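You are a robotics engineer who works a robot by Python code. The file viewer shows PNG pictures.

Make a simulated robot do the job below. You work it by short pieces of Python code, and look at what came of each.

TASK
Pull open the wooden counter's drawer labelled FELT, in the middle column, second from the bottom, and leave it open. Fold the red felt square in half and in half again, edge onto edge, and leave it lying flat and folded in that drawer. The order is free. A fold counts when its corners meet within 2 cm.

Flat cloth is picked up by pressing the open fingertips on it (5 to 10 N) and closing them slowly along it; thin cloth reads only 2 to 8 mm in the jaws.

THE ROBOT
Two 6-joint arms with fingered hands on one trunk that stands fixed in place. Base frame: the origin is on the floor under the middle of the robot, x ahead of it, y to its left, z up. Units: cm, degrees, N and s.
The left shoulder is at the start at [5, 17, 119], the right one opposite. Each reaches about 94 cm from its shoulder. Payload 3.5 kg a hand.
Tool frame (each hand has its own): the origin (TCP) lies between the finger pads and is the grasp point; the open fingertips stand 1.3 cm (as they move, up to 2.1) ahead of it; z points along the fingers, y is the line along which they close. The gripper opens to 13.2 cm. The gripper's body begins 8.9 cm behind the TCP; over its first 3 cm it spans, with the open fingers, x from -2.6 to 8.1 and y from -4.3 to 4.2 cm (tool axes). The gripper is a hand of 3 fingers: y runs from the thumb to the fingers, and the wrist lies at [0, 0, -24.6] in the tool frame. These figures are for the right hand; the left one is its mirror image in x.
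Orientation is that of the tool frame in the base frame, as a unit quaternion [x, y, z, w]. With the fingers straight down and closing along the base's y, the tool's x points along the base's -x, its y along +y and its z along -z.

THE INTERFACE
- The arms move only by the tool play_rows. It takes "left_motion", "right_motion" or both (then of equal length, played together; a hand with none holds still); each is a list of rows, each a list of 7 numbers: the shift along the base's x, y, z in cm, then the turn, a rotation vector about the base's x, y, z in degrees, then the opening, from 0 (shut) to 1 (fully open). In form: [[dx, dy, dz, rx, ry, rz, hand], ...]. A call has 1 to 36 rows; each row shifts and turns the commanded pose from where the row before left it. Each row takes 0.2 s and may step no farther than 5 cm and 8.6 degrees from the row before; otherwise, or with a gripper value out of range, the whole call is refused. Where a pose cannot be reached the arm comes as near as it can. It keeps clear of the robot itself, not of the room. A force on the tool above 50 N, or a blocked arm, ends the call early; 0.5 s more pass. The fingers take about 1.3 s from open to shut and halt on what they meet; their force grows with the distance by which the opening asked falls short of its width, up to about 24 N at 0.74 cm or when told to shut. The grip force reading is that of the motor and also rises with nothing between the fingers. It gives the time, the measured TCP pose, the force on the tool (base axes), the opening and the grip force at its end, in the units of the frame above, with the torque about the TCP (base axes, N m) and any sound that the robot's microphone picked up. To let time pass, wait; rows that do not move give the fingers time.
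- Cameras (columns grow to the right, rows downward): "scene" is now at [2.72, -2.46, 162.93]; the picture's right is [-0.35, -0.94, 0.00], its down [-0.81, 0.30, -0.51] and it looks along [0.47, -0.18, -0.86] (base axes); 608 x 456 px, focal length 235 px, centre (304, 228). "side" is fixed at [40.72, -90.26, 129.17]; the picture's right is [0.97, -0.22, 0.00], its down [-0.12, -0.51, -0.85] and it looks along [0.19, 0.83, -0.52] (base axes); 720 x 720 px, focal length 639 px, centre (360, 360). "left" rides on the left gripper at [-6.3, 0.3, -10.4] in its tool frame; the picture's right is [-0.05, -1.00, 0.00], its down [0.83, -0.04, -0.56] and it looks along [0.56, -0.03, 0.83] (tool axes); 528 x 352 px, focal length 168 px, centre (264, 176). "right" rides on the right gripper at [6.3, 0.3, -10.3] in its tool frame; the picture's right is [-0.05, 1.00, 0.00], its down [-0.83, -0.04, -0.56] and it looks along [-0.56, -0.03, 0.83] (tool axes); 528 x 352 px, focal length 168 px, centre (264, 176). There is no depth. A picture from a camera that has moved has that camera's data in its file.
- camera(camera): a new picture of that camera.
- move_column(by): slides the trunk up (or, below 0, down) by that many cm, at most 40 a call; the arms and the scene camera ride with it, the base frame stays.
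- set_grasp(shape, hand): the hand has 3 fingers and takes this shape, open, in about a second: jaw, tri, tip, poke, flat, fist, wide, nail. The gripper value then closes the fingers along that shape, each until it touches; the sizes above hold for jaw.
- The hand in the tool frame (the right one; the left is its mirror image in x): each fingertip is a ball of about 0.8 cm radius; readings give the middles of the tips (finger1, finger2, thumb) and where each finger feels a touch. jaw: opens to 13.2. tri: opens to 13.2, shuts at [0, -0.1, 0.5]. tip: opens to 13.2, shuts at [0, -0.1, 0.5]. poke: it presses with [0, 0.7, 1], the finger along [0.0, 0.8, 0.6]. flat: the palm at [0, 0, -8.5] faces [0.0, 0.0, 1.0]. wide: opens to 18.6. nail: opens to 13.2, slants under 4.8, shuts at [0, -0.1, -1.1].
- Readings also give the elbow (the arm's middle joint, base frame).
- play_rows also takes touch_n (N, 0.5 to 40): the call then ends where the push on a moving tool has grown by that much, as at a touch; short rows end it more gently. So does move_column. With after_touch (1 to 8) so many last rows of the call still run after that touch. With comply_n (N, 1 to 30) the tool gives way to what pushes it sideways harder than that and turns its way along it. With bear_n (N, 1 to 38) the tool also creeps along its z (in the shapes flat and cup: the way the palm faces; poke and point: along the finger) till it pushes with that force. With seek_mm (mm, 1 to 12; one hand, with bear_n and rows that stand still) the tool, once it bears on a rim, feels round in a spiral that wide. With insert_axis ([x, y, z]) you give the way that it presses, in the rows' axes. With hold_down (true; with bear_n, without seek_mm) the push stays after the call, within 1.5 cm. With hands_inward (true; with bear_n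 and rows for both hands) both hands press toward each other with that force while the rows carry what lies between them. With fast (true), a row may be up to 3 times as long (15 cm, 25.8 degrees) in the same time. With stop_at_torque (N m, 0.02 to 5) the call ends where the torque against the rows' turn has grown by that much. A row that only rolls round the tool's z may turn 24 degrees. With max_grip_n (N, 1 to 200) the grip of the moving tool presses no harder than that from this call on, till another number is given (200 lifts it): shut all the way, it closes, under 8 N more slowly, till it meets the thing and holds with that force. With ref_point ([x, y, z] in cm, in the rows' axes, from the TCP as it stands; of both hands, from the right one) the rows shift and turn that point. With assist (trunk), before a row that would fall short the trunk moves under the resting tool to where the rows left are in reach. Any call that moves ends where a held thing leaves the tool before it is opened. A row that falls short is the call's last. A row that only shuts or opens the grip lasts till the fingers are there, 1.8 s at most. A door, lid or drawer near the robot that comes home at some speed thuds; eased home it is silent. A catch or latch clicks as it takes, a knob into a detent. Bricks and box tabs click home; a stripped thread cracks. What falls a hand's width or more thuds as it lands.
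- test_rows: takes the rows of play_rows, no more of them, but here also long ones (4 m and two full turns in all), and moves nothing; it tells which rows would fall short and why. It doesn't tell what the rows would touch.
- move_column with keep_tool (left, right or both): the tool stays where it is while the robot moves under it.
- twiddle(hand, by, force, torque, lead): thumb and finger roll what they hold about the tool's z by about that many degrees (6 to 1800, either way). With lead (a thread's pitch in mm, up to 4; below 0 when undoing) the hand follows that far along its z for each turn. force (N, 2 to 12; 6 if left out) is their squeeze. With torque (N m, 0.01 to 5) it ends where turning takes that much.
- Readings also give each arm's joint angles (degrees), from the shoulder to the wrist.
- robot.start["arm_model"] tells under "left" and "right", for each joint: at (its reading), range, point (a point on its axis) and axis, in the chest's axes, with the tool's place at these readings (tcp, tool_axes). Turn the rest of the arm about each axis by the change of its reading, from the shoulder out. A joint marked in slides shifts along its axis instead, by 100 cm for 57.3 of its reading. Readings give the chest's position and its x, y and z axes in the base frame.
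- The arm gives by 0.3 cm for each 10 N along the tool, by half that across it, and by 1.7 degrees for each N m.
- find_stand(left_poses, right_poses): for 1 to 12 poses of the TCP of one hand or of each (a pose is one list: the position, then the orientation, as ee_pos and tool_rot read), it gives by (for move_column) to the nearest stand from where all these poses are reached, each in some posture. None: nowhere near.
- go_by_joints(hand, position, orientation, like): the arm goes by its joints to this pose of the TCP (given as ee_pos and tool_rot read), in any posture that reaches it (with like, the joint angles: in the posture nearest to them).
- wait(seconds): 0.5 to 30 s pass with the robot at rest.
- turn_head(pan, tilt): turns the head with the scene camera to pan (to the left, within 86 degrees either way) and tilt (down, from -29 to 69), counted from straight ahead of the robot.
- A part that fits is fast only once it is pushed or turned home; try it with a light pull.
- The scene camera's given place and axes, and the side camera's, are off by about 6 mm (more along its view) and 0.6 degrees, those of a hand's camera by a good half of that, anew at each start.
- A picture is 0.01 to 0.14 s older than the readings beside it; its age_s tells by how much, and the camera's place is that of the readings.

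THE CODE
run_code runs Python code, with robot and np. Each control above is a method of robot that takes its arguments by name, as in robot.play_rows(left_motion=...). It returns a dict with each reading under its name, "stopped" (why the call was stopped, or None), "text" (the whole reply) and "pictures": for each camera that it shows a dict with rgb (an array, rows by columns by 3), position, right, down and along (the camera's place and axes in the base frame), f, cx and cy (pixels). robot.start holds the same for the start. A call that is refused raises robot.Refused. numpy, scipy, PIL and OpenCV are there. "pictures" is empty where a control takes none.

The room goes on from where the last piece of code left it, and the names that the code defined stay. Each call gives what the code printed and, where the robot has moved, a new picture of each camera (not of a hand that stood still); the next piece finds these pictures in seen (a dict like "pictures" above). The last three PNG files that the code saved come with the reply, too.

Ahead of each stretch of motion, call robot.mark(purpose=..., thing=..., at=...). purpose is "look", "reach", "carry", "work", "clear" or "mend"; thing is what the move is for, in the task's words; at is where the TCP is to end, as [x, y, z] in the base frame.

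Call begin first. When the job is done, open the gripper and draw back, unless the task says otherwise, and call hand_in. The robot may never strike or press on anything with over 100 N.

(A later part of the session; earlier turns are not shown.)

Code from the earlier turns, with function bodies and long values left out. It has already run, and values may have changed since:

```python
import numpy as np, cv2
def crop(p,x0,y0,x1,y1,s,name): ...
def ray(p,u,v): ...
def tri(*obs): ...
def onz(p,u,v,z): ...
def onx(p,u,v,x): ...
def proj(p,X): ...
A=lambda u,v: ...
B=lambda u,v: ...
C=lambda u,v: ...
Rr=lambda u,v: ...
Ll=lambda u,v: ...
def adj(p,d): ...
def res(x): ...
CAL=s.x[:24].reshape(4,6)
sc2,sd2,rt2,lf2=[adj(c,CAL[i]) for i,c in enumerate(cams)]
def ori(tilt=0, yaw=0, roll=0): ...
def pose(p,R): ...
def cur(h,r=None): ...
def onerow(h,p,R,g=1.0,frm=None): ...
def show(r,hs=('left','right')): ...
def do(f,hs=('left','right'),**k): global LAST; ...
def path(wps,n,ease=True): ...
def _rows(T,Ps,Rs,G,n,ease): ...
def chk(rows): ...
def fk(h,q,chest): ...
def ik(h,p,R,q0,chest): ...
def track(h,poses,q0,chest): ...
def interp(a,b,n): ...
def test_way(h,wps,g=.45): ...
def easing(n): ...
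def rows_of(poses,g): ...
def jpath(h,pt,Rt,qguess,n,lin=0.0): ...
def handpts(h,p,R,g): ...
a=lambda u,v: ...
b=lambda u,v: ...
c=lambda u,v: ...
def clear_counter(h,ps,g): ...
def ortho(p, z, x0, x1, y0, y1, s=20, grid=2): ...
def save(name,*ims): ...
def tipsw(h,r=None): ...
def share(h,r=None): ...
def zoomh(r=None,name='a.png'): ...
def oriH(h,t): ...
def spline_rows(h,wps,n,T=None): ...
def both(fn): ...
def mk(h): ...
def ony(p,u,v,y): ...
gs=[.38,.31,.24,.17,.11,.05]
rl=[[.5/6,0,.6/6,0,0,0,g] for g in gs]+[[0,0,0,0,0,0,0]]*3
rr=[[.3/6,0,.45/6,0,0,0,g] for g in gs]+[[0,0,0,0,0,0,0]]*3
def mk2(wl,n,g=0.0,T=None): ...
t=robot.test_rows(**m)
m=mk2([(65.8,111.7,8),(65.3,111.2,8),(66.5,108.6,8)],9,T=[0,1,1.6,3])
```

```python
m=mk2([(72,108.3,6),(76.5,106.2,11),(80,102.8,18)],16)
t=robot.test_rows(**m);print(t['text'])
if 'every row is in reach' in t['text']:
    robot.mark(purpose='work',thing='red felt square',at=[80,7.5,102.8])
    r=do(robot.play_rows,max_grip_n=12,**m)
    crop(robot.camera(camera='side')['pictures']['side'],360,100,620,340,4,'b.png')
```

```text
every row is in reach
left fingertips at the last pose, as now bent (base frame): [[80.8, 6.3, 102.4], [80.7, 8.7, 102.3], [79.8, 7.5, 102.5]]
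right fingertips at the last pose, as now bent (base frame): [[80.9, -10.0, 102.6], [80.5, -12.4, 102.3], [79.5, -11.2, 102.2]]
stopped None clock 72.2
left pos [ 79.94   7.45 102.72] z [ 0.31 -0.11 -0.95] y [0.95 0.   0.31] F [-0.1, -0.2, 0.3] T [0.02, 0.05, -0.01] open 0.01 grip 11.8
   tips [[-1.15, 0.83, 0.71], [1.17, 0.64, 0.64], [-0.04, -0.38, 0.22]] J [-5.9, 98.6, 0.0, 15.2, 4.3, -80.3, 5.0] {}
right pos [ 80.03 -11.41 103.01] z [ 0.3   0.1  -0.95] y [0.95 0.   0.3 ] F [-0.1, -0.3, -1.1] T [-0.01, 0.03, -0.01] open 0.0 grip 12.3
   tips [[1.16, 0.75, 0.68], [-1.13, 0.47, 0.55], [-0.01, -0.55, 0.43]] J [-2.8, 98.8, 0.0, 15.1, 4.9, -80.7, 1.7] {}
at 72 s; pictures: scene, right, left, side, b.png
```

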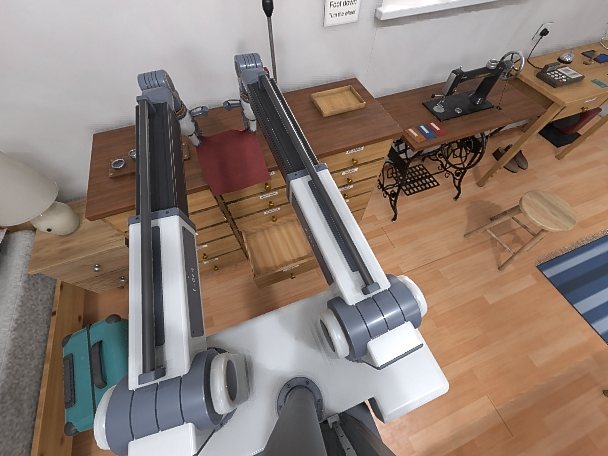

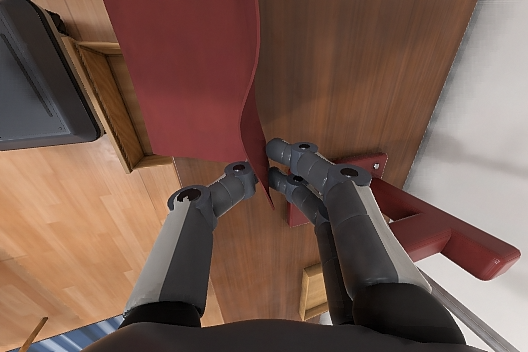

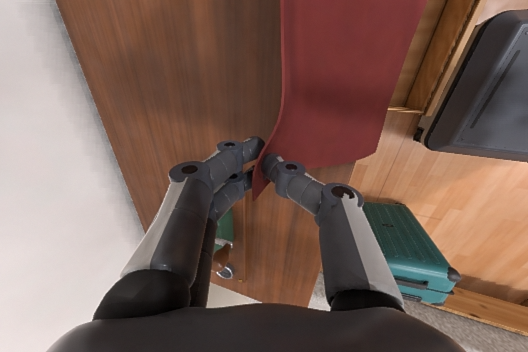

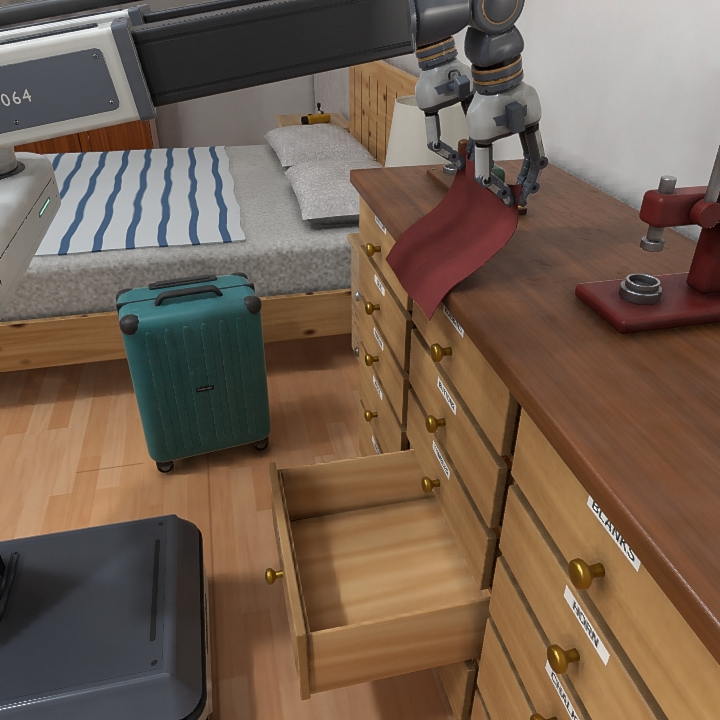

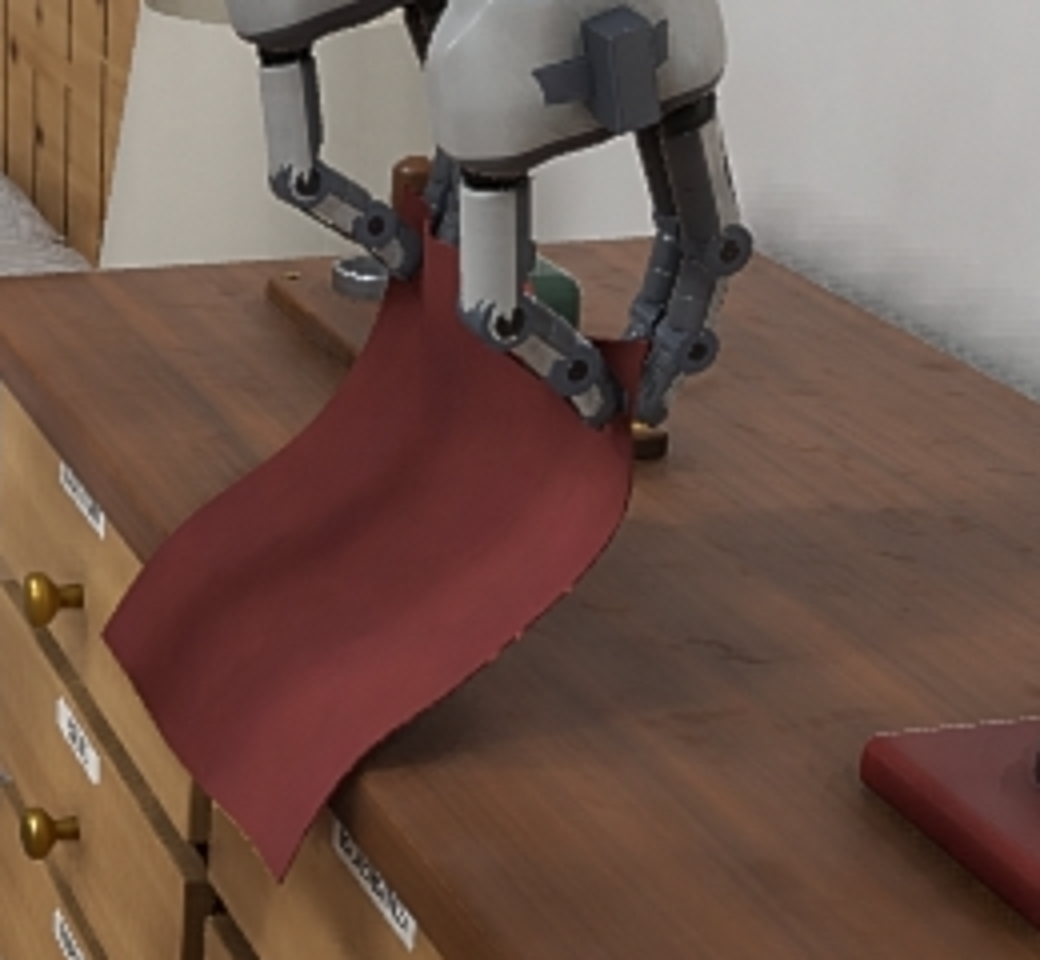

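```python
def profile(pts,x0,y0,s,y=-13.7):
    P=np.array([ony(sd2,x0+u/s,y0+v/s,y) for u,v in pts]);L=np.r_[0,np.cumsum(np.linalg.norm(np.diff(P,axis=0),axis=1))]
    print(np.c_[P[:,[0,2]],L]);return P
profile([(280,882),(305,845),(330,795),(380,745),(450,690),(520,635),(570,588),(615,535),(632,480),(634,420),(648,340)],360,100,4)
print(tri((sd2,430,320.5),(seen['right'],153,154)),tri((sd2,360+103/4,100+635/4),(seen['left'],376,152)))
def sideview(y,x0=62,x1=90,z0=82,z1=108,s=30,p=None):
    p=adj(p or robot.camera(camera='side')['pictures']['side'],CAL[1])
    xs=np.arange(x0,x1,1/s);zs=np.arange(z1,z0,-1/s);Z,X=np.meshgrid(zs,xs,indexing='ij')
    d=np.stack([X,np.full_like(X,y),Z],-1)-np.array(p['position']);w=d@np.array(p['along'])
    u=p['cx']+p['f']*(d@np.array(p['right']))/w-.5;v=p['cy']+p['f']*(d@np.array(p['down']))/w-.5
    im=np.clip(cv2.remap(np.ascontiguousarray(p['rgb']),u.astype('f4'),v.astype('f4'),cv2.INTER_CUBIC)*1.4,0,255).astype('u1');ov=im.copy()
    for x in range(x0,x1,2):
        c_=int((x-x0)*s);cv2.line(ov,(c_,0),(c_,im.shape[0]),(255,255,255),1)
        for I in(im,ov):cv2.putText(I,str(x),(c_+2,12),0,.4,(255,255,0),1)
    for z in range(z0,z1,2):
        r_=int((z1-z)*s);cv2.line(ov,(0,r_),(im.shape[1],r_),(255,255,255),1)
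        for I in(im,ov):cv2.putText(I,str(z),(2,r_-2),0,.4,(255,255,0),1)
    return cv2.addWeighted(im,.8,ov,.2,0)
save('a.png',sideview(-13.7))
```

```text
[[ 68.54  86.28   0.  ]
 [ 69.37  87.66   1.62]
 [ 70.17  89.54   3.65]
 [ 71.87  91.29   6.09]
 [ 74.27  93.13   9.12]
 [ 76.65  94.95  12.12]
 [ 78.3   96.53  14.39]
 [ 79.71  98.31  16.67]
 [ 80.06 100.22  18.61]
 [ 79.83 102.29  20.69]
 [ 79.94 104.95  23.35]]
(array([ 68.29, -13.91,  86.47]), [0.17, 0.17]) (array([68.19,  9.6 , 86.34]), [0.03, 0.03])
at 72 s; pictures: a.png
```

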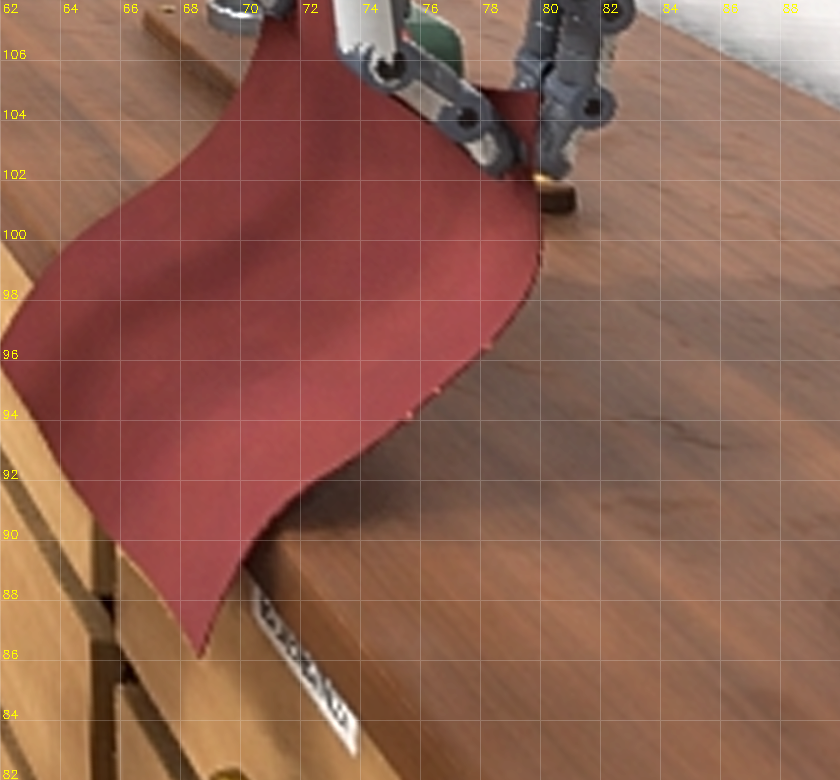

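```python
from scipy.optimize import minimize
def strip(zh,tilt,c,th0=None,L=21.0,N=30,H=0.0):
    ds=L/N;Bk=c**3
    # angle th: direction of travel from the clamp, measured from +x; clamp heads forward-down
    t0=np.radians(tilt-90)
    def E(th):
        cx,sx=np.cos(th),np.sin(th);z=zh+np.cumsum(sx)*ds;d=np.diff(np.r_[t0,th]);k=np.ones(N);k[0]=2
        pen=np.minimum(z,0);wt=np.ones(N);wt[-1]=.5
        e=.5*Bk/ds*(k*d*d).sum()+ds*(wt*z).sum()+.5*200*(pen**2).sum()-H*ds*cx.sum()
        gz=ds*wt+200*pen;g=np.cumsum(gz[::-1])[::-1]*cx*ds+H*ds*sx
        m=Bk/ds*k*d;g=g+m-np.r_[m[1:],0]
        return e,g
    if th0 is None: th0=np.linspace(t0,-np.pi,N)
    s=minimize(E,th0,jac=True,method='L-BFGS-B',options=dict(maxiter=5000,ftol=1e-13,gtol=1e-8));th=s.x
    x=np.cumsum(np.cos(th))*ds;z=zh+np.cumsum(np.sin(th))*ds
    return th,x,z,-200*np.minimum(z,0).sum()
for c_ in(2.2,2.8):
    print('c',c_);th=None
    for zh,tl in[(13,18),(11,24),(9,28),(7,30),(6,30),(9,45),(9,60),(8,60),(6,60),(4,60),(2.5,60),(8,75),(4,75)]:
        o=[]
        for H in(-2,0,2):
            th,x,z,Nn=strip(zh,tl,c_,None,H=H);o.append(-x[-1])
        print(zh,tl,'D for H=-2,0,2',np.array(o),'N',round(Nn,1))
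```

```text
c 2.2
13 18 D for H=-2,0,2 [11.56  9.52  3.63] N 10.1
11 24 D for H=-2,0,2 [13.14 11.37  5.87] N 12.2
9 28 D for H=-2,0,2 [14.68 13.2   8.32] N 14.2
7 30 D for H=-2,0,2 [16.16 15.04 11.29] N 16.4
6 30 D for H=-2,0,2 [16.9  15.96 13.13] N 17.6
9 45 D for H=-2,0,2 [14.35 12.78  7.61] N 14.0
9 60 D for H=-2,0,2 [14.04 12.39  7.22] N 13.7
8 60 D for H=-2,0,2 [14.79 13.29  8.11] N 14.8
6 60 D for H=-2,0,2 [ 16.2   15.04 -18.21] N 12.8
4 60 D for H=-2,0,2 [ 17.54  16.82 -19.53] N 14.7
2.5 60 D for H=-2,0,2 [ 18.6   18.26 -20.3 ] N 16.2
8 75 D for H=-2,0,2 [ 14.44  12.86 -16.74] N 10.7
4 75 D for H=-2,0,2 [ 17.13  16.26 -19.6 ] N 14.4
c 2.8
13 18 D for H=-2,0,2 [11.6   9.86  6.11] N 10.2
11 24 D for H=-2,0,2 [13.1  11.62  8.36] N 12.2
9 28 D for H=-2,0,2 [14.58 13.39 10.78] N 14.2
7 30 D for H=-2,0,2 [16.03 15.18 13.48] N 16.5
6 30 D for H=-2,0,2 [16.75 16.09 14.89] N 17.6
9 45 D for H=-2,0,2 [14.09 12.77  9.82] N 14.0
9 60 D for H=-2,0,2 [13.62 12.19  8.94] N 13.8
8 60 D for H=-2,0,2 [14.35 13.07 10.12] N 14.9
6 60 D for H=-2,0,2 [15.77 14.83 12.69] N 17.6
4 60 D for H=-2,0,2 [ 17.22  16.71 -19.7 ] N 14.3
2.5 60 D for H=-2,0,2 [ 18.42  18.21 -20.37] N 16.0
8 75 D for H=-2,0,2 [13.86 12.45  9.13] N 14.6
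4 75 D for H=-2,0,2 [ 16.66  15.98 -19.79] N 13.9
at 72 s; pictures: none, as the robot has not moved
```

```python
def strip2(D,zh,tilt,c,th0=None,L=21.0,N=28,K=30):
    ds=L/N;Bk=c**3;t0=np.radians(tilt-90)
    def E(th):
        cx,sx=np.cos(th),np.sin(th);z=zh+np.cumsum(sx)*ds;d=np.diff(np.r_[t0,th]);k=np.ones(N);k[0]=2
        pen=np.minimum(z,0);wt=np.ones(N);wt[-1]=.5;e_=ds*cx.sum()+D
        e=.5*Bk/ds*(k*d*d).sum()+ds*(wt*z).sum()+.5*100*(pen**2).sum()+.5*K*e_**2
        gz=ds*wt+100*pen;g=np.cumsum(gz[::-1])[::-1]*cx*ds-K*e_*ds*sx
        m=Bk/ds*k*d;g=g+m-np.r_[m[1:],0]
        return e,g
    if th0 is None: th0=np.maximum(t0+(-np.pi-t0)*np.arange(N)/(N*.6),-np.pi)
    th=minimize(E,th0,jac=True,method='L-BFGS-B',options=dict(maxiter=5000,ftol=1e-13,gtol=1e-8)).x
    x=np.cumsum(np.cos(th))*ds;z=zh+np.cumsum(np.sin(th))*ds
    return th,x,z,-K*(x[-1]+D),-100*np.minimum(z,0).sum()
for c_ in(2.0,2.7):
  for tl in(20,45,70):
    print('c',c_,'tilt',tl,'  rows D, cols z=3,5,7,9,11,13,15  (H/N)')
    for D in(12,10,8,6,4,2):
        o=[]
        for zh in(3,5,7,9,11,13,15):
            th,x,z,H,Nn=strip2(D,zh,tl,c_);o.append(H/max(Nn,.01))
        print(D,np.array(o))
```

```text
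c 2.0 tilt 20   rows D, cols z=3,5,7,9,11,13,15  (H/N)
12 [ 0.05  0.11  0.11  0.07 -0.06 -0.44 -3.32]
10 [ 0.05  0.1   0.12  0.11  0.07 -0.06 -0.54]
8 [ 0.03  0.08  0.11  0.13  0.13  0.08 -0.07]
6 [0.03 0.07 0.11 0.14 0.15 0.15 0.1 ]
4 [-0.02  0.01  0.09  0.13  0.16  0.18  0.18]
2 [-0.01 -0.    0.08  0.12  0.16  0.19  0.22]
c 2.0 tilt 45   rows D, cols z=3,5,7,9,11,13,15  (H/N)
12 [ 0.06  0.1   0.1   0.04 -0.1  -0.56 -4.85]
10 [ 0.06  0.1   0.11  0.11  0.05 -0.11 -0.69]
8 [ 0.04  0.09  0.12  0.13  0.12  0.06 -0.12]
6 [0.04 0.08 0.11 0.14 0.15 0.14 0.08]
4 [0.01 0.06 0.1  0.13 0.16 0.18 0.17]
2 [-0.02  0.03  0.08  0.12  0.16  0.19  0.22]
c 2.0 tilt 70   rows D, cols z=3,5,7,9,11,13,15  (H/N)
12 [ 0.07  0.1   0.08  0.01 -0.16 -0.73 -7.9 ]
10 [ 0.07  0.1   0.11  0.09  0.03 -0.16 -0.89]
8 [ 0.06  0.1   0.12  0.13  0.11  0.04 -0.18]
6 [0.05 0.09 0.12 0.14 0.15 0.13 0.06]
4 [0.04 0.08 0.11 0.14 0.16 0.17 0.16]
2 [0.   0.06 0.09 0.13 0.17 0.2  0.22]
c 2.7 tilt 20   rows D, cols z=3,5,7,9,11,13,15  (H/N)
12 [ 0.05  0.14  0.15  0.11 -0.03 -0.45 -3.5 ]
10 [ 0.03  0.11  0.16  0.15  0.11 -0.03 -0.53]
8 [ 0.02  0.09  0.15  0.17  0.17  0.12 -0.03]
6 [0.01 0.1  0.14 0.17 0.19 0.19 0.15]
4 [0.01 0.   0.13 0.17 0.2  0.22 0.23]
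2 [0.02 0.02 0.01 0.16 0.2  0.23 0.27]
c 2.7 tilt 45   rows D, cols z=3,5,7,9,11,13,15  (H/N)
12 [ 0.07  0.13  0.13  0.06 -0.12 -0.71 -6.72]
10 [ 0.04  0.12  0.15  0.13  0.07 -0.12 -0.84]
8 [ 0.05  0.11  0.15  0.16  0.15  0.08 -0.12]
6 [0.04 0.11 0.15 0.17 0.18 0.17 0.11]
4 [0.04 0.09 0.14 0.17 0.2  0.22 0.21]
2 [0.03 0.08 0.13 0.17 0.21 0.24 0.26]
c 2.7 tilt 70   rows D, cols z=3,5,7,9,11,13,15  (H/N)
12 [   0.07    0.11    0.09   -0.01   -0.26   -1.12 -236.49]
10 [ 0.06  0.12  0.13  0.1   0.01 -0.24 -1.4 ]
8 [ 0.06  0.12  0.15  0.15  0.12  0.03 -0.26]
6 [0.06 0.12 0.15 0.17 0.17 0.15 0.05]
4 [0.06 0.11 0.15 0.18 0.2  0.21 0.19]
2 [0.06 0.1  0.14 0.18 0.21 0.24 0.26]
at 72 s; pictures: none, as the robot has not moved
```

```python
m=mk2([(83,101.2,25),(84.8,99,30),(85.1,96.7,32)],11)
t=robot.test_rows(**m);print(t['text'])
if 'every row is in reach' in t['text']:
    robot.mark(purpose='work',thing='red felt square',at=[85.1,7.5,96.7])
    r=do(robot.play_rows,**m)
    save('a.png',sideview(-13.7))
    L5=robot.camera(camera='left')['pictures']['left'];R5=robot.camera(camera='right')['pictures']['right']
    save('b.png',ortho(L5,90.2,64,90,-4,16,25),ortho(R5,90.2,64,90,-20,0,25))
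```

```text
every row is in reach
left fingertips at the last pose, as now bent (base frame): [[86.2, 6.3, 96.6], [86.1, 8.7, 96.4], [85.0, 7.5, 96.3]]
right fingertips at the last pose, as now bent (base frame): [[86.0, -10.0, 96.5], [85.8, -12.4, 96.2], [84.8, -11.2, 95.8]]
stopped None clock 75.1
left pos [85.2   7.73 96.63] z [ 0.53 -0.11 -0.84] y [0.85 0.   0.53] F [0.0, -0.9, 0.8] T [0.02, 0.04, 0.03] open 0.01 grip 12.0
   tips [[-1.19, 0.85, 0.69], [1.17, 0.64, 0.64], [-0.03, -0.5, 0.43]] J [-5.6, 91.5, 0.0, 14.6, 3.7, -59.2, 2.8] {}
right pos [ 84.96 -11.27  96.41] z [ 0.53  0.1  -0.84] y [ 0.85 -0.    0.53] F [-0.1, -0.7, -0.4] T [0.04, -0.01, -0.01] open 0.0 grip 11.8
   tips [[1.16, 0.75, 0.68], [-1.13, 0.47, 0.55], [-0.06, -0.65, 0.59]] J [-2.7, 91.2, 0.0, 14.3, 5.2, -58.9, -0.1] {}
at 75 s; pictures: scene, right, left, side, a.png, b.png
```

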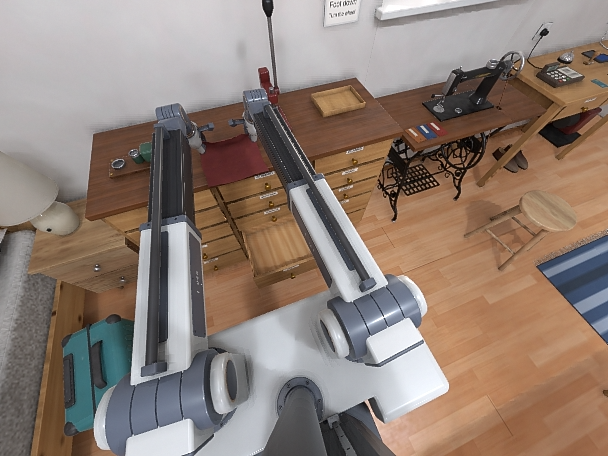

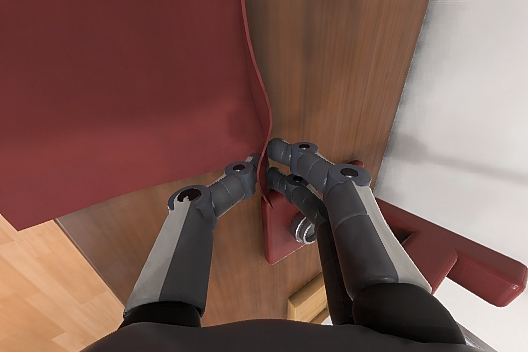

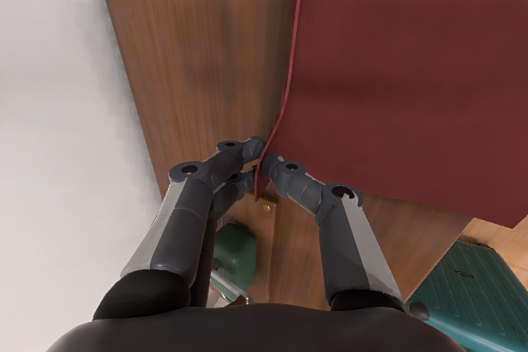

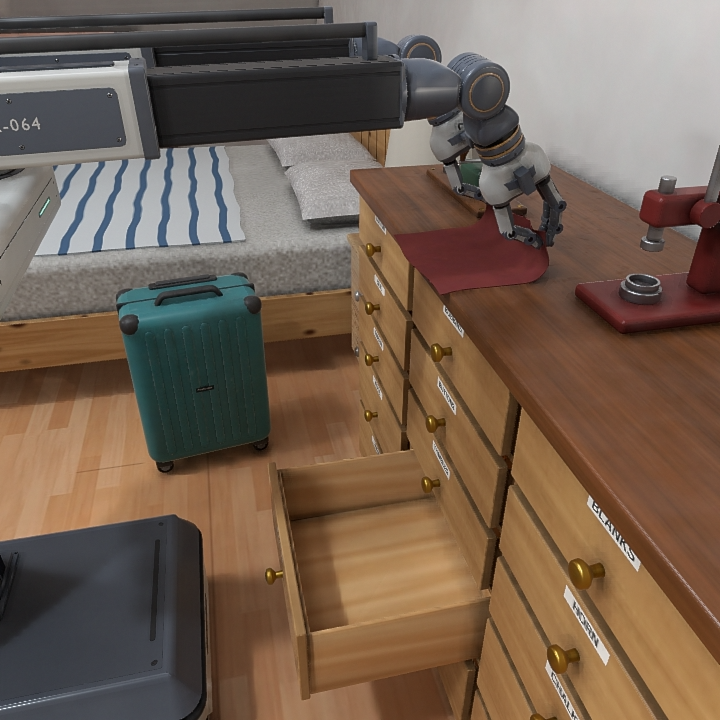

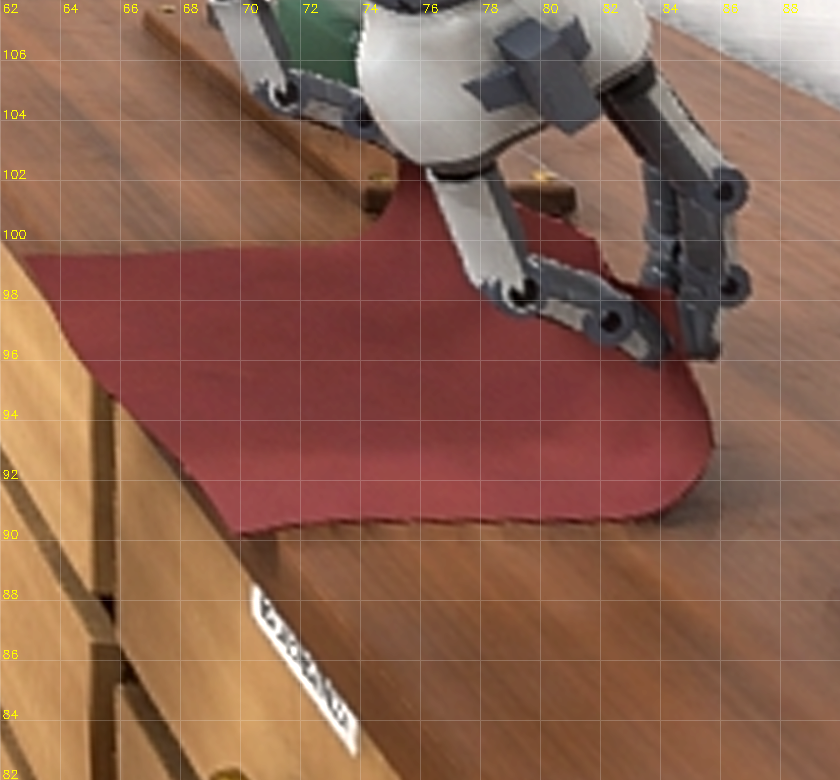

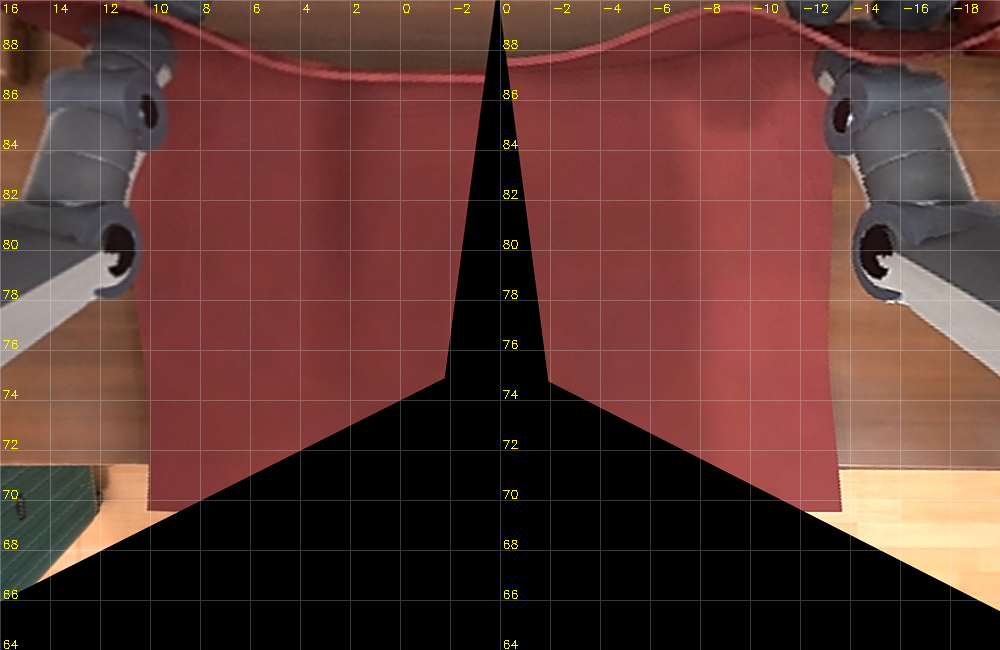

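```python
m=mk2([(82,96.7,37),(77.5,96.2,44),(73.5,95.0,50)],14)
t=robot.test_rows(**m);print(t['text'])
def look(x0=64,x1=90,z=90.2):
    save('a.png',sideview(-13.7))
    L5=robot.camera(camera='left')['pictures']['left'];R5=robot.camera(camera='right')['pictures']['right']
    save('b.png',ortho(L5,z,x0,x1,-4,16,25),ortho(R5,z,x0,x1,-20,0,25))
if 'every row is in reach' in t['text']:
    robot.mark(purpose='work',thing='red felt square',at=[73.5,7.5,95])
    r=do(robot.play_rows,**m)
    look()
```

```text
every row is in reach
left fingertips at the last pose, as now bent (base frame): [[74.4, 6.3, 95.4], [74.4, 8.7, 95.1], [73.4, 7.5, 94.5]]
right fingertips at the last pose, as now bent (base frame): [[74.5, -10.0, 95.4], [74.4, -12.4, 95.1], [73.6, -11.2, 94.3]]
stopped None clock 78.4
left pos [73.39  7.53 95.04] z [ 0.76 -0.1  -0.64] y [0.65 0.   0.76] F [0.1, -0.5, -1.0] T [-0.02, 0.01, 0.03] open 0.01 grip 11.9
   tips [[-1.19, 0.85, 0.69], [1.17, 0.64, 0.64], [-0.03, -0.5, 0.43]] J [-8.0, 84.4, 0.0, 4.8, -0.6, -34.3, 5.8] {}
right pos [ 73.6  -11.16  95.05] z [ 0.76  0.11 -0.64] y [ 0.64 -0.    0.77] F [0.1, 0.5, 0.1] T [0.0, 0.0, -0.02] open 0.0 grip 12.2
   tips [[1.16, 0.75, 0.68], [-1.13, 0.47, 0.55], [-0.06, -0.65, 0.59]] J [-3.6, 84.2, 0.0, 4.6, 6.0, -34.1, -2.5] {}
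at 78 s; pictures: scene, right, left, side, a.png, b.png
```

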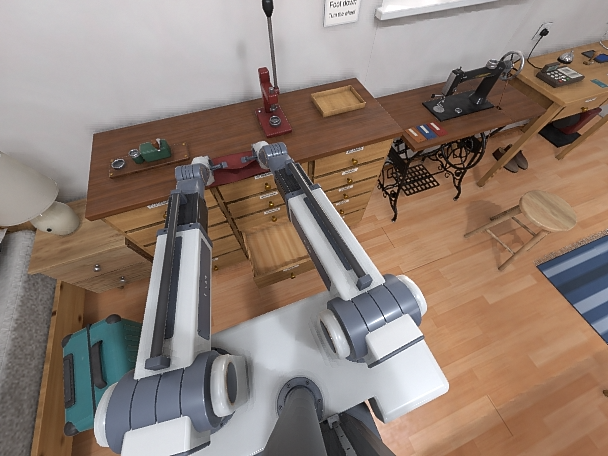

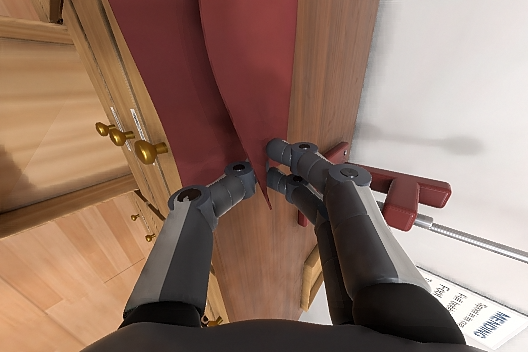

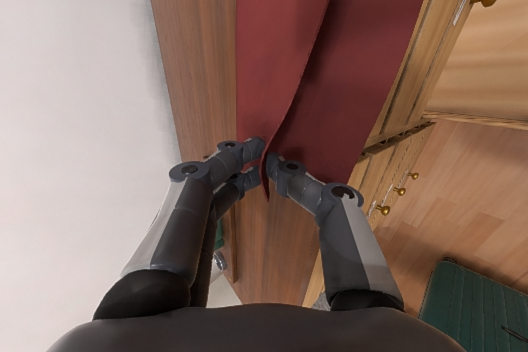

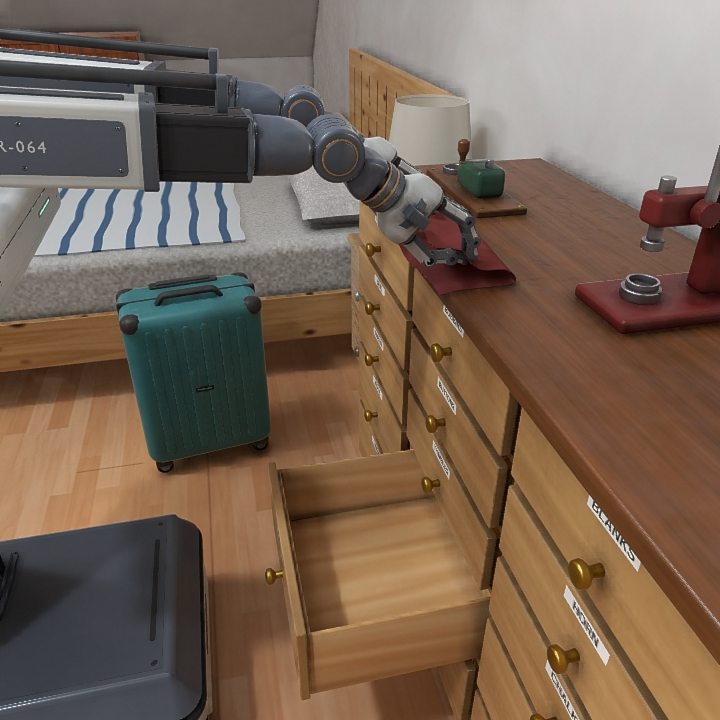

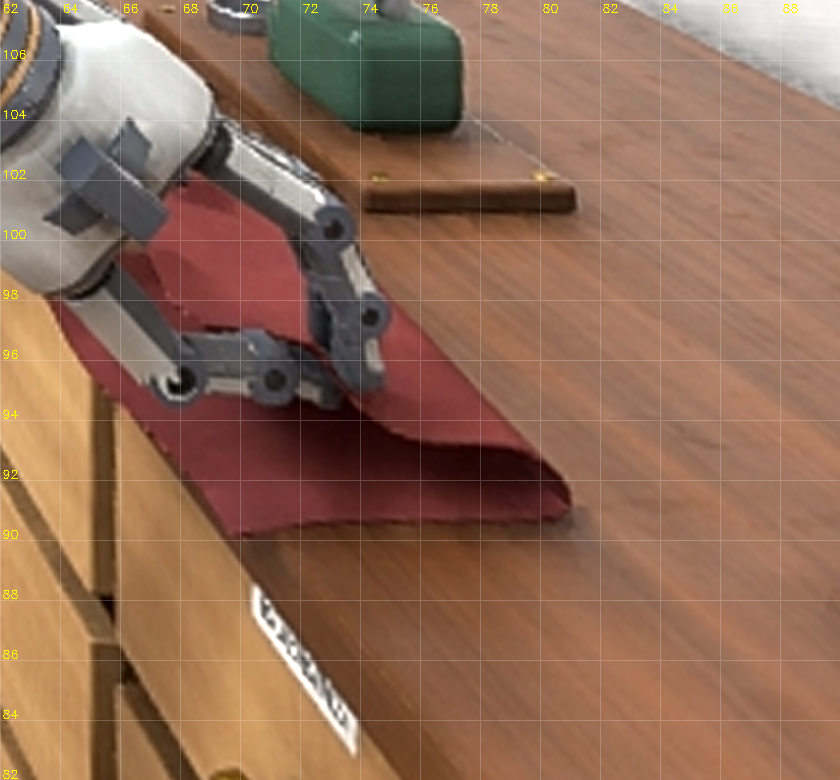

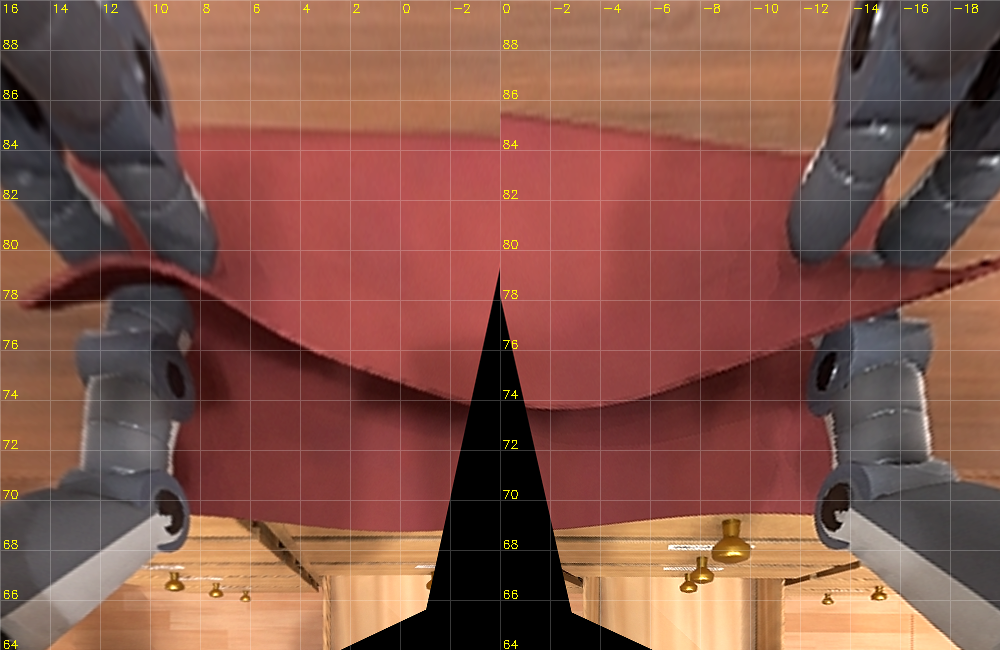

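```python
m=mk2([(73.1,92.55,42)],5)
robot.mark(purpose='work',thing='red felt square',at=[71.4,7.5,92])
r=do(robot.play_rows,**m)
z_=[[0,0,0,0,0,0,0]]*5
r=do(robot.play_rows,left_motion=z_,right_motion=z_,bear_n=2.5,insert_axis=[0,0,-1])
print(tipsw('left'),tipsw('right'))
```

```text
stopped None clock 79.9
left pos [73.03  7.6  92.69] z [ 0.67 -0.1  -0.74] y [ 0.74 -0.    0.67] F [0.1, 0.7, -0.1] T [0.02, -0.04, 0.02] open 0.01 grip 12.1
   tips [[-1.19, 0.85, 0.69], [1.17, 0.64, 0.64], [-0.03, -0.5, 0.43]] J [-7.6, 84.6, 0.0, 5.9, 1.2, -42.2, 4.6] {}
right pos [ 72.98 -11.22  92.56] z [ 0.67  0.1  -0.74] y [0.74 0.01 0.67] F [-0.8, -0.2, -0.2] T [0.04, 0.0, 0.02] open 0.0 grip 12.7
   tips [[1.16, 0.75, 0.68], [-1.13, 0.47, 0.55], [-0.06, -0.65, 0.59]] J [-3.7, 84.3, 0.0, 5.6, 4.8, -41.9, -1.1] {}
stopped None clock 81.2
left pos [73.03  7.74 92.2 ] z [ 0.67 -0.1  -0.74] y [ 0.74 -0.    0.67] F [0.5, -0.7, 0.4] T [0.03, -0.02, 0.01] open 0.01 grip 11.8
   tips [[-1.19, 0.85, 0.69], [1.17, 0.64, 0.64], [-0.03, -0.5, 0.43]] J [-7.6, 84.0, 0.0, 5.9, 1.2, -41.6, 4.5] {}
right pos [ 72.91 -11.21  92.17] z [ 0.67  0.1  -0.73] y [0.74 0.   0.67] F [0.1, 0.1, 0.8] T [-0.01, -0.01, -0.03] open 0.0 grip 11.9
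   tips [[1.16, 0.75, 0.68], [-1.13, 0.47, 0.55], [-0.06, -0.65, 0.59]] J [-3.8, 83.8, 0.0, 5.6, 4.8, -41.4, -1.1] {}
[[74.04  6.48 92.35]
 [74.01  8.84 92.07]
 [72.94  7.67 91.55]] [[ 73.84  -9.99  92.26]
 [ 73.71 -12.28  92.  ]
 [ 72.83 -11.21  91.29]]
at 81 s; pictures: scene, right, left, side
```

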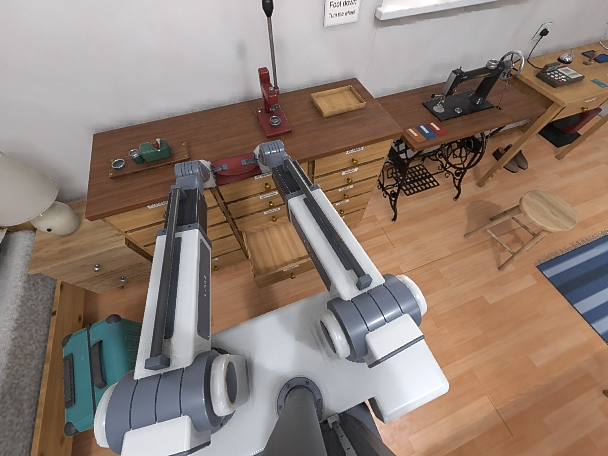

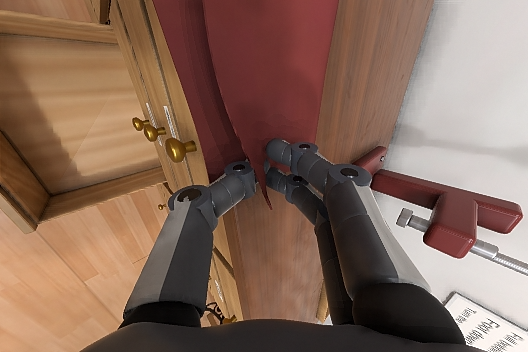

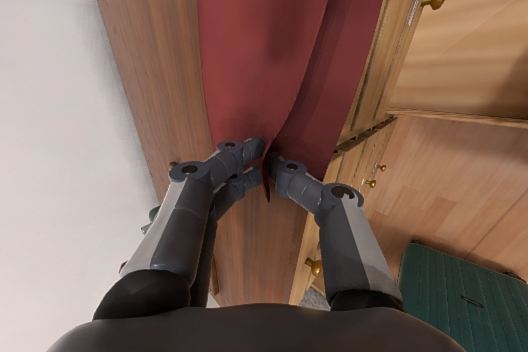

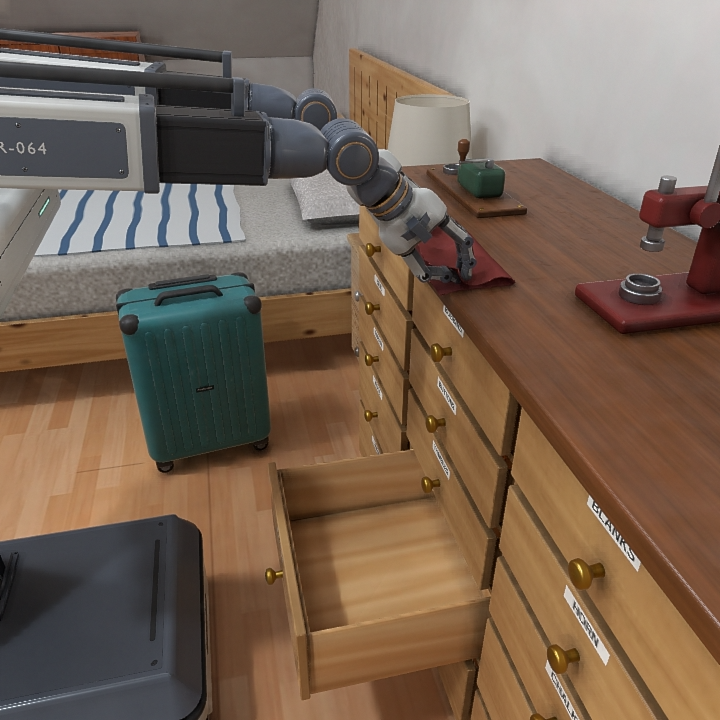

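```python
rows=[[0,0,0,0,0,0,0]]*6+[[-d,0,0,0,0,0,0] for d in(.2,.35,.4,.35,.25)]
r=do(robot.play_rows,left_motion=rows,right_motion=rows,bear_n=3.5,insert_axis=[0,0,-1])
print(tipsw('left'),tipsw('right'));look()
```

```text
stopped None clock 83.8
left pos [71.56  7.64 91.6 ] z [ 0.67 -0.1  -0.74] y [ 0.74 -0.    0.67] F [1.8, -0.5, 3.6] T [-0.01, -0.01, 0.03] open 0.01 grip 12.2
   tips [[-1.19, 0.85, 0.69], [1.17, 0.64, 0.64], [-0.03, -0.5, 0.43]] J [-7.8, 83.1, 0.0, 5.1, 1.0, -40.5, 4.9] {}
right pos [ 71.47 -11.32  91.88] z [ 0.67  0.1  -0.74] y [ 0.74 -0.    0.67] F [0.7, -0.2, 2.3] T [0.03, -0.01, 0.03] open 0.0 grip 12.2
   tips [[1.16, 0.75, 0.68], [-1.13, 0.47, 0.55], [-0.03, -0.57, 0.5]] J [-3.7, 83.3, 0.0, 4.8, 5.1, -41.0, -1.2] {}
[[72.56  6.38 91.75]
 [72.55  8.73 91.47]
 [71.47  7.57 90.95]] [[ 72.4  -10.1   91.97]
 [ 72.26 -12.39  91.7 ]
 [ 71.38 -11.3   91.13]]
at 84 s; pictures: scene, right, left, side, a.png, b.png
```

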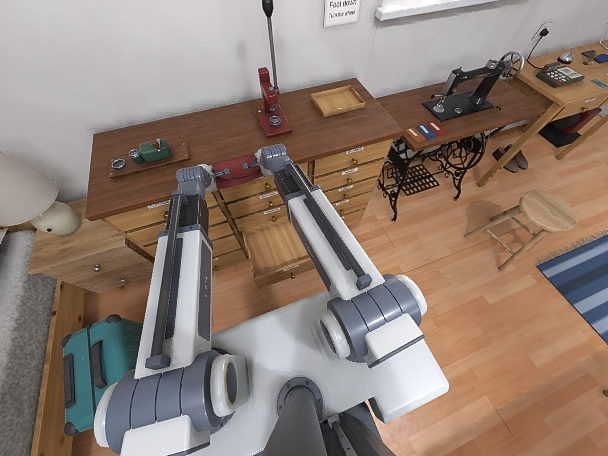

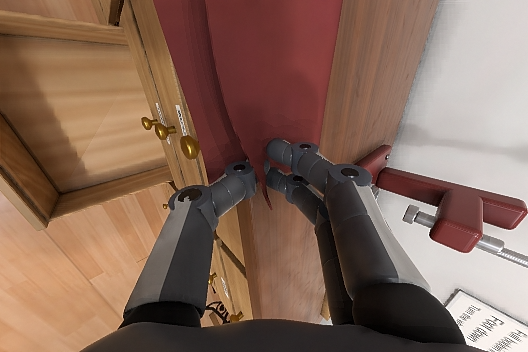

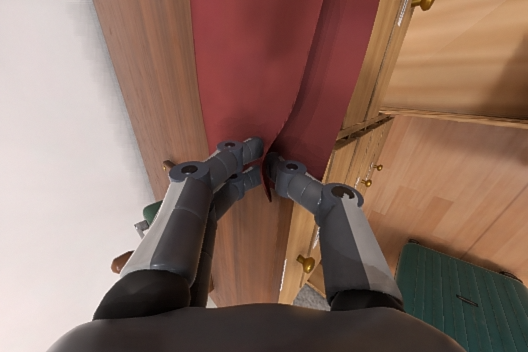

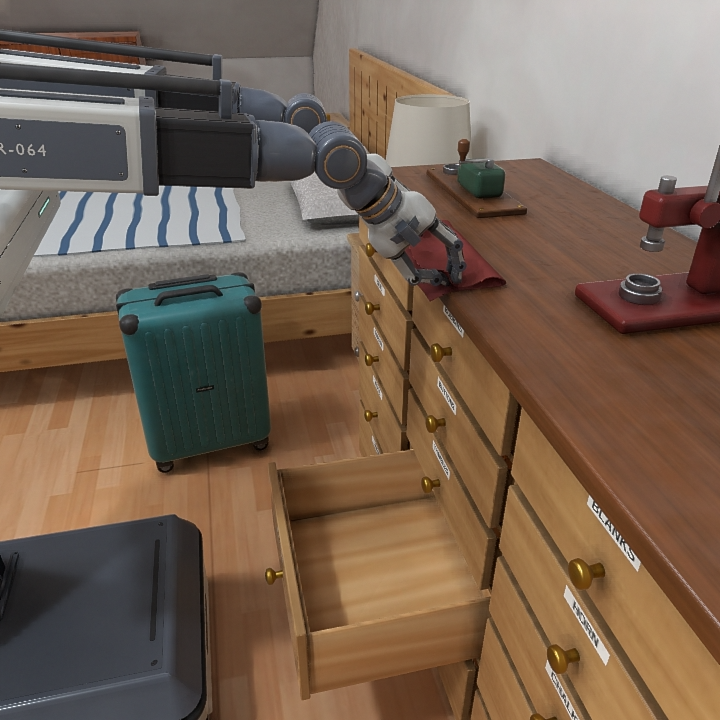

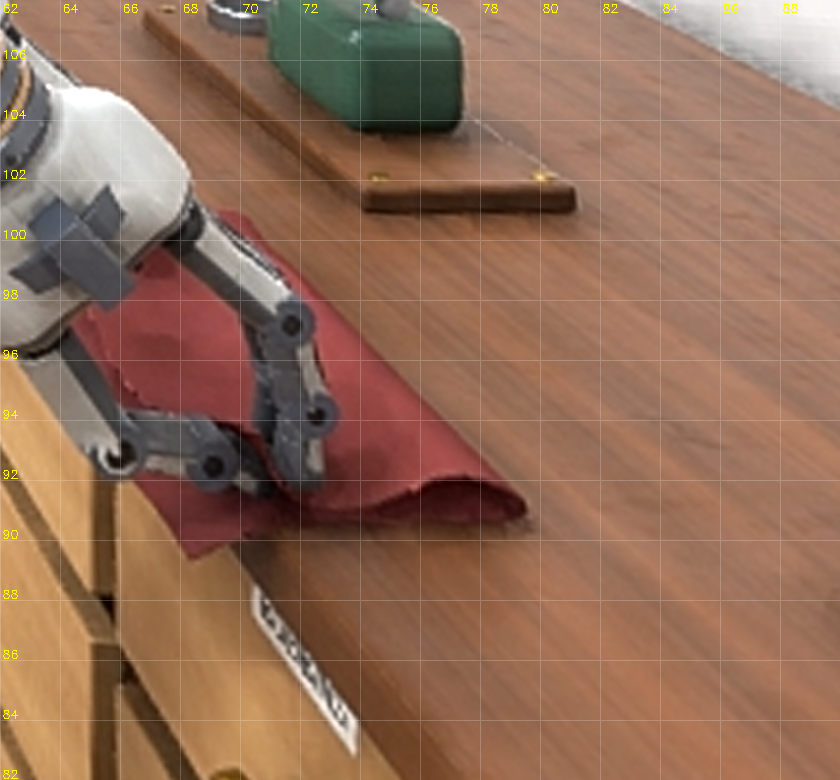

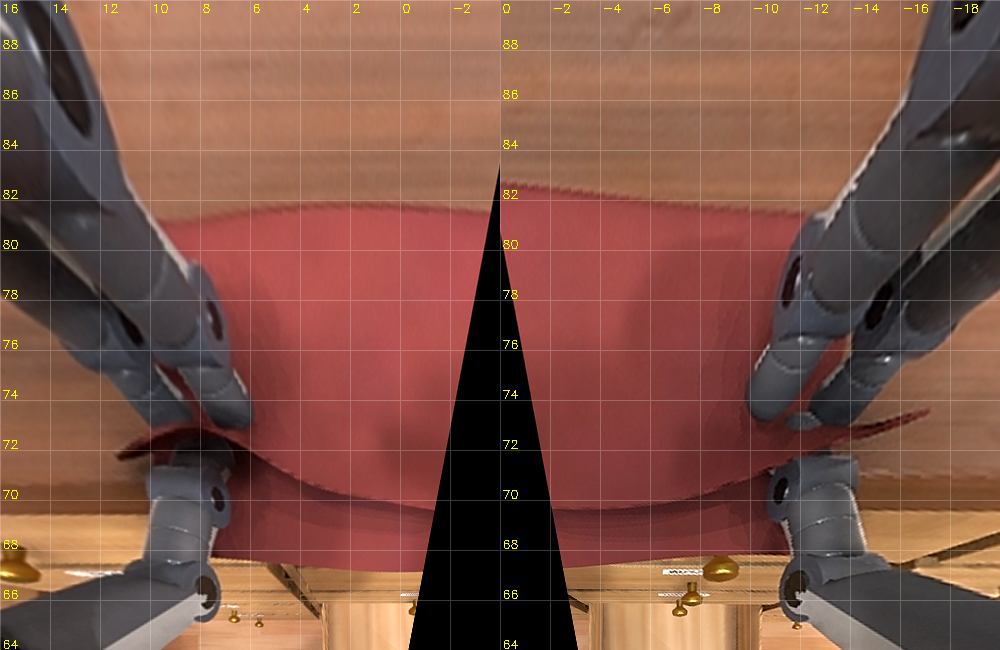

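```python
def mk(h):
    p,R=cur(h)
    return spline_rows(h,[(p,R,0),([71.2,p[1],92.25],oriH(h,48),0),([70.5,p[1]+(.15 if h=='left' else .1),92.3],oriH(h,58),0)],6)
robot.mark(purpose='work',thing='red felt square',at=[70.5,7.7,92.3])
r=do(robot.play_rows,**both(mk))
look()
```

```text
stopped None clock 86.0
left pos [70.42  7.71 92.1 ] z [ 0.84 -0.1  -0.53] y [ 0.53 -0.    0.85] F [-1.3, -0.4, -0.4] T [0.04, 0.04, 0.02] open 0.01 grip 12.7
   tips [[-1.19, 0.85, 0.69], [1.17, 0.64, 0.64], [-0.03, -0.5, 0.43]] J [-8.6, 76.5, 0.0, 2.5, -4.1, -18.2, 8.3] {}
right pos [ 70.54 -11.18  92.09] z [ 0.85  0.1  -0.52] y [0.53 0.   0.85] F [0.1, 0.4, -1.1] T [0.02, 0.0, 0.01] open 0.0 grip 11.9
   tips [[1.16, 0.75, 0.68], [-1.13, 0.47, 0.55], [-0.01, -0.6, 0.67]] J [-4.1, 76.5, 0.0, 2.3, 7.6, -18.3, -5.0] {}
at 86 s; pictures: scene, right, left, side, a.png, b.png
```

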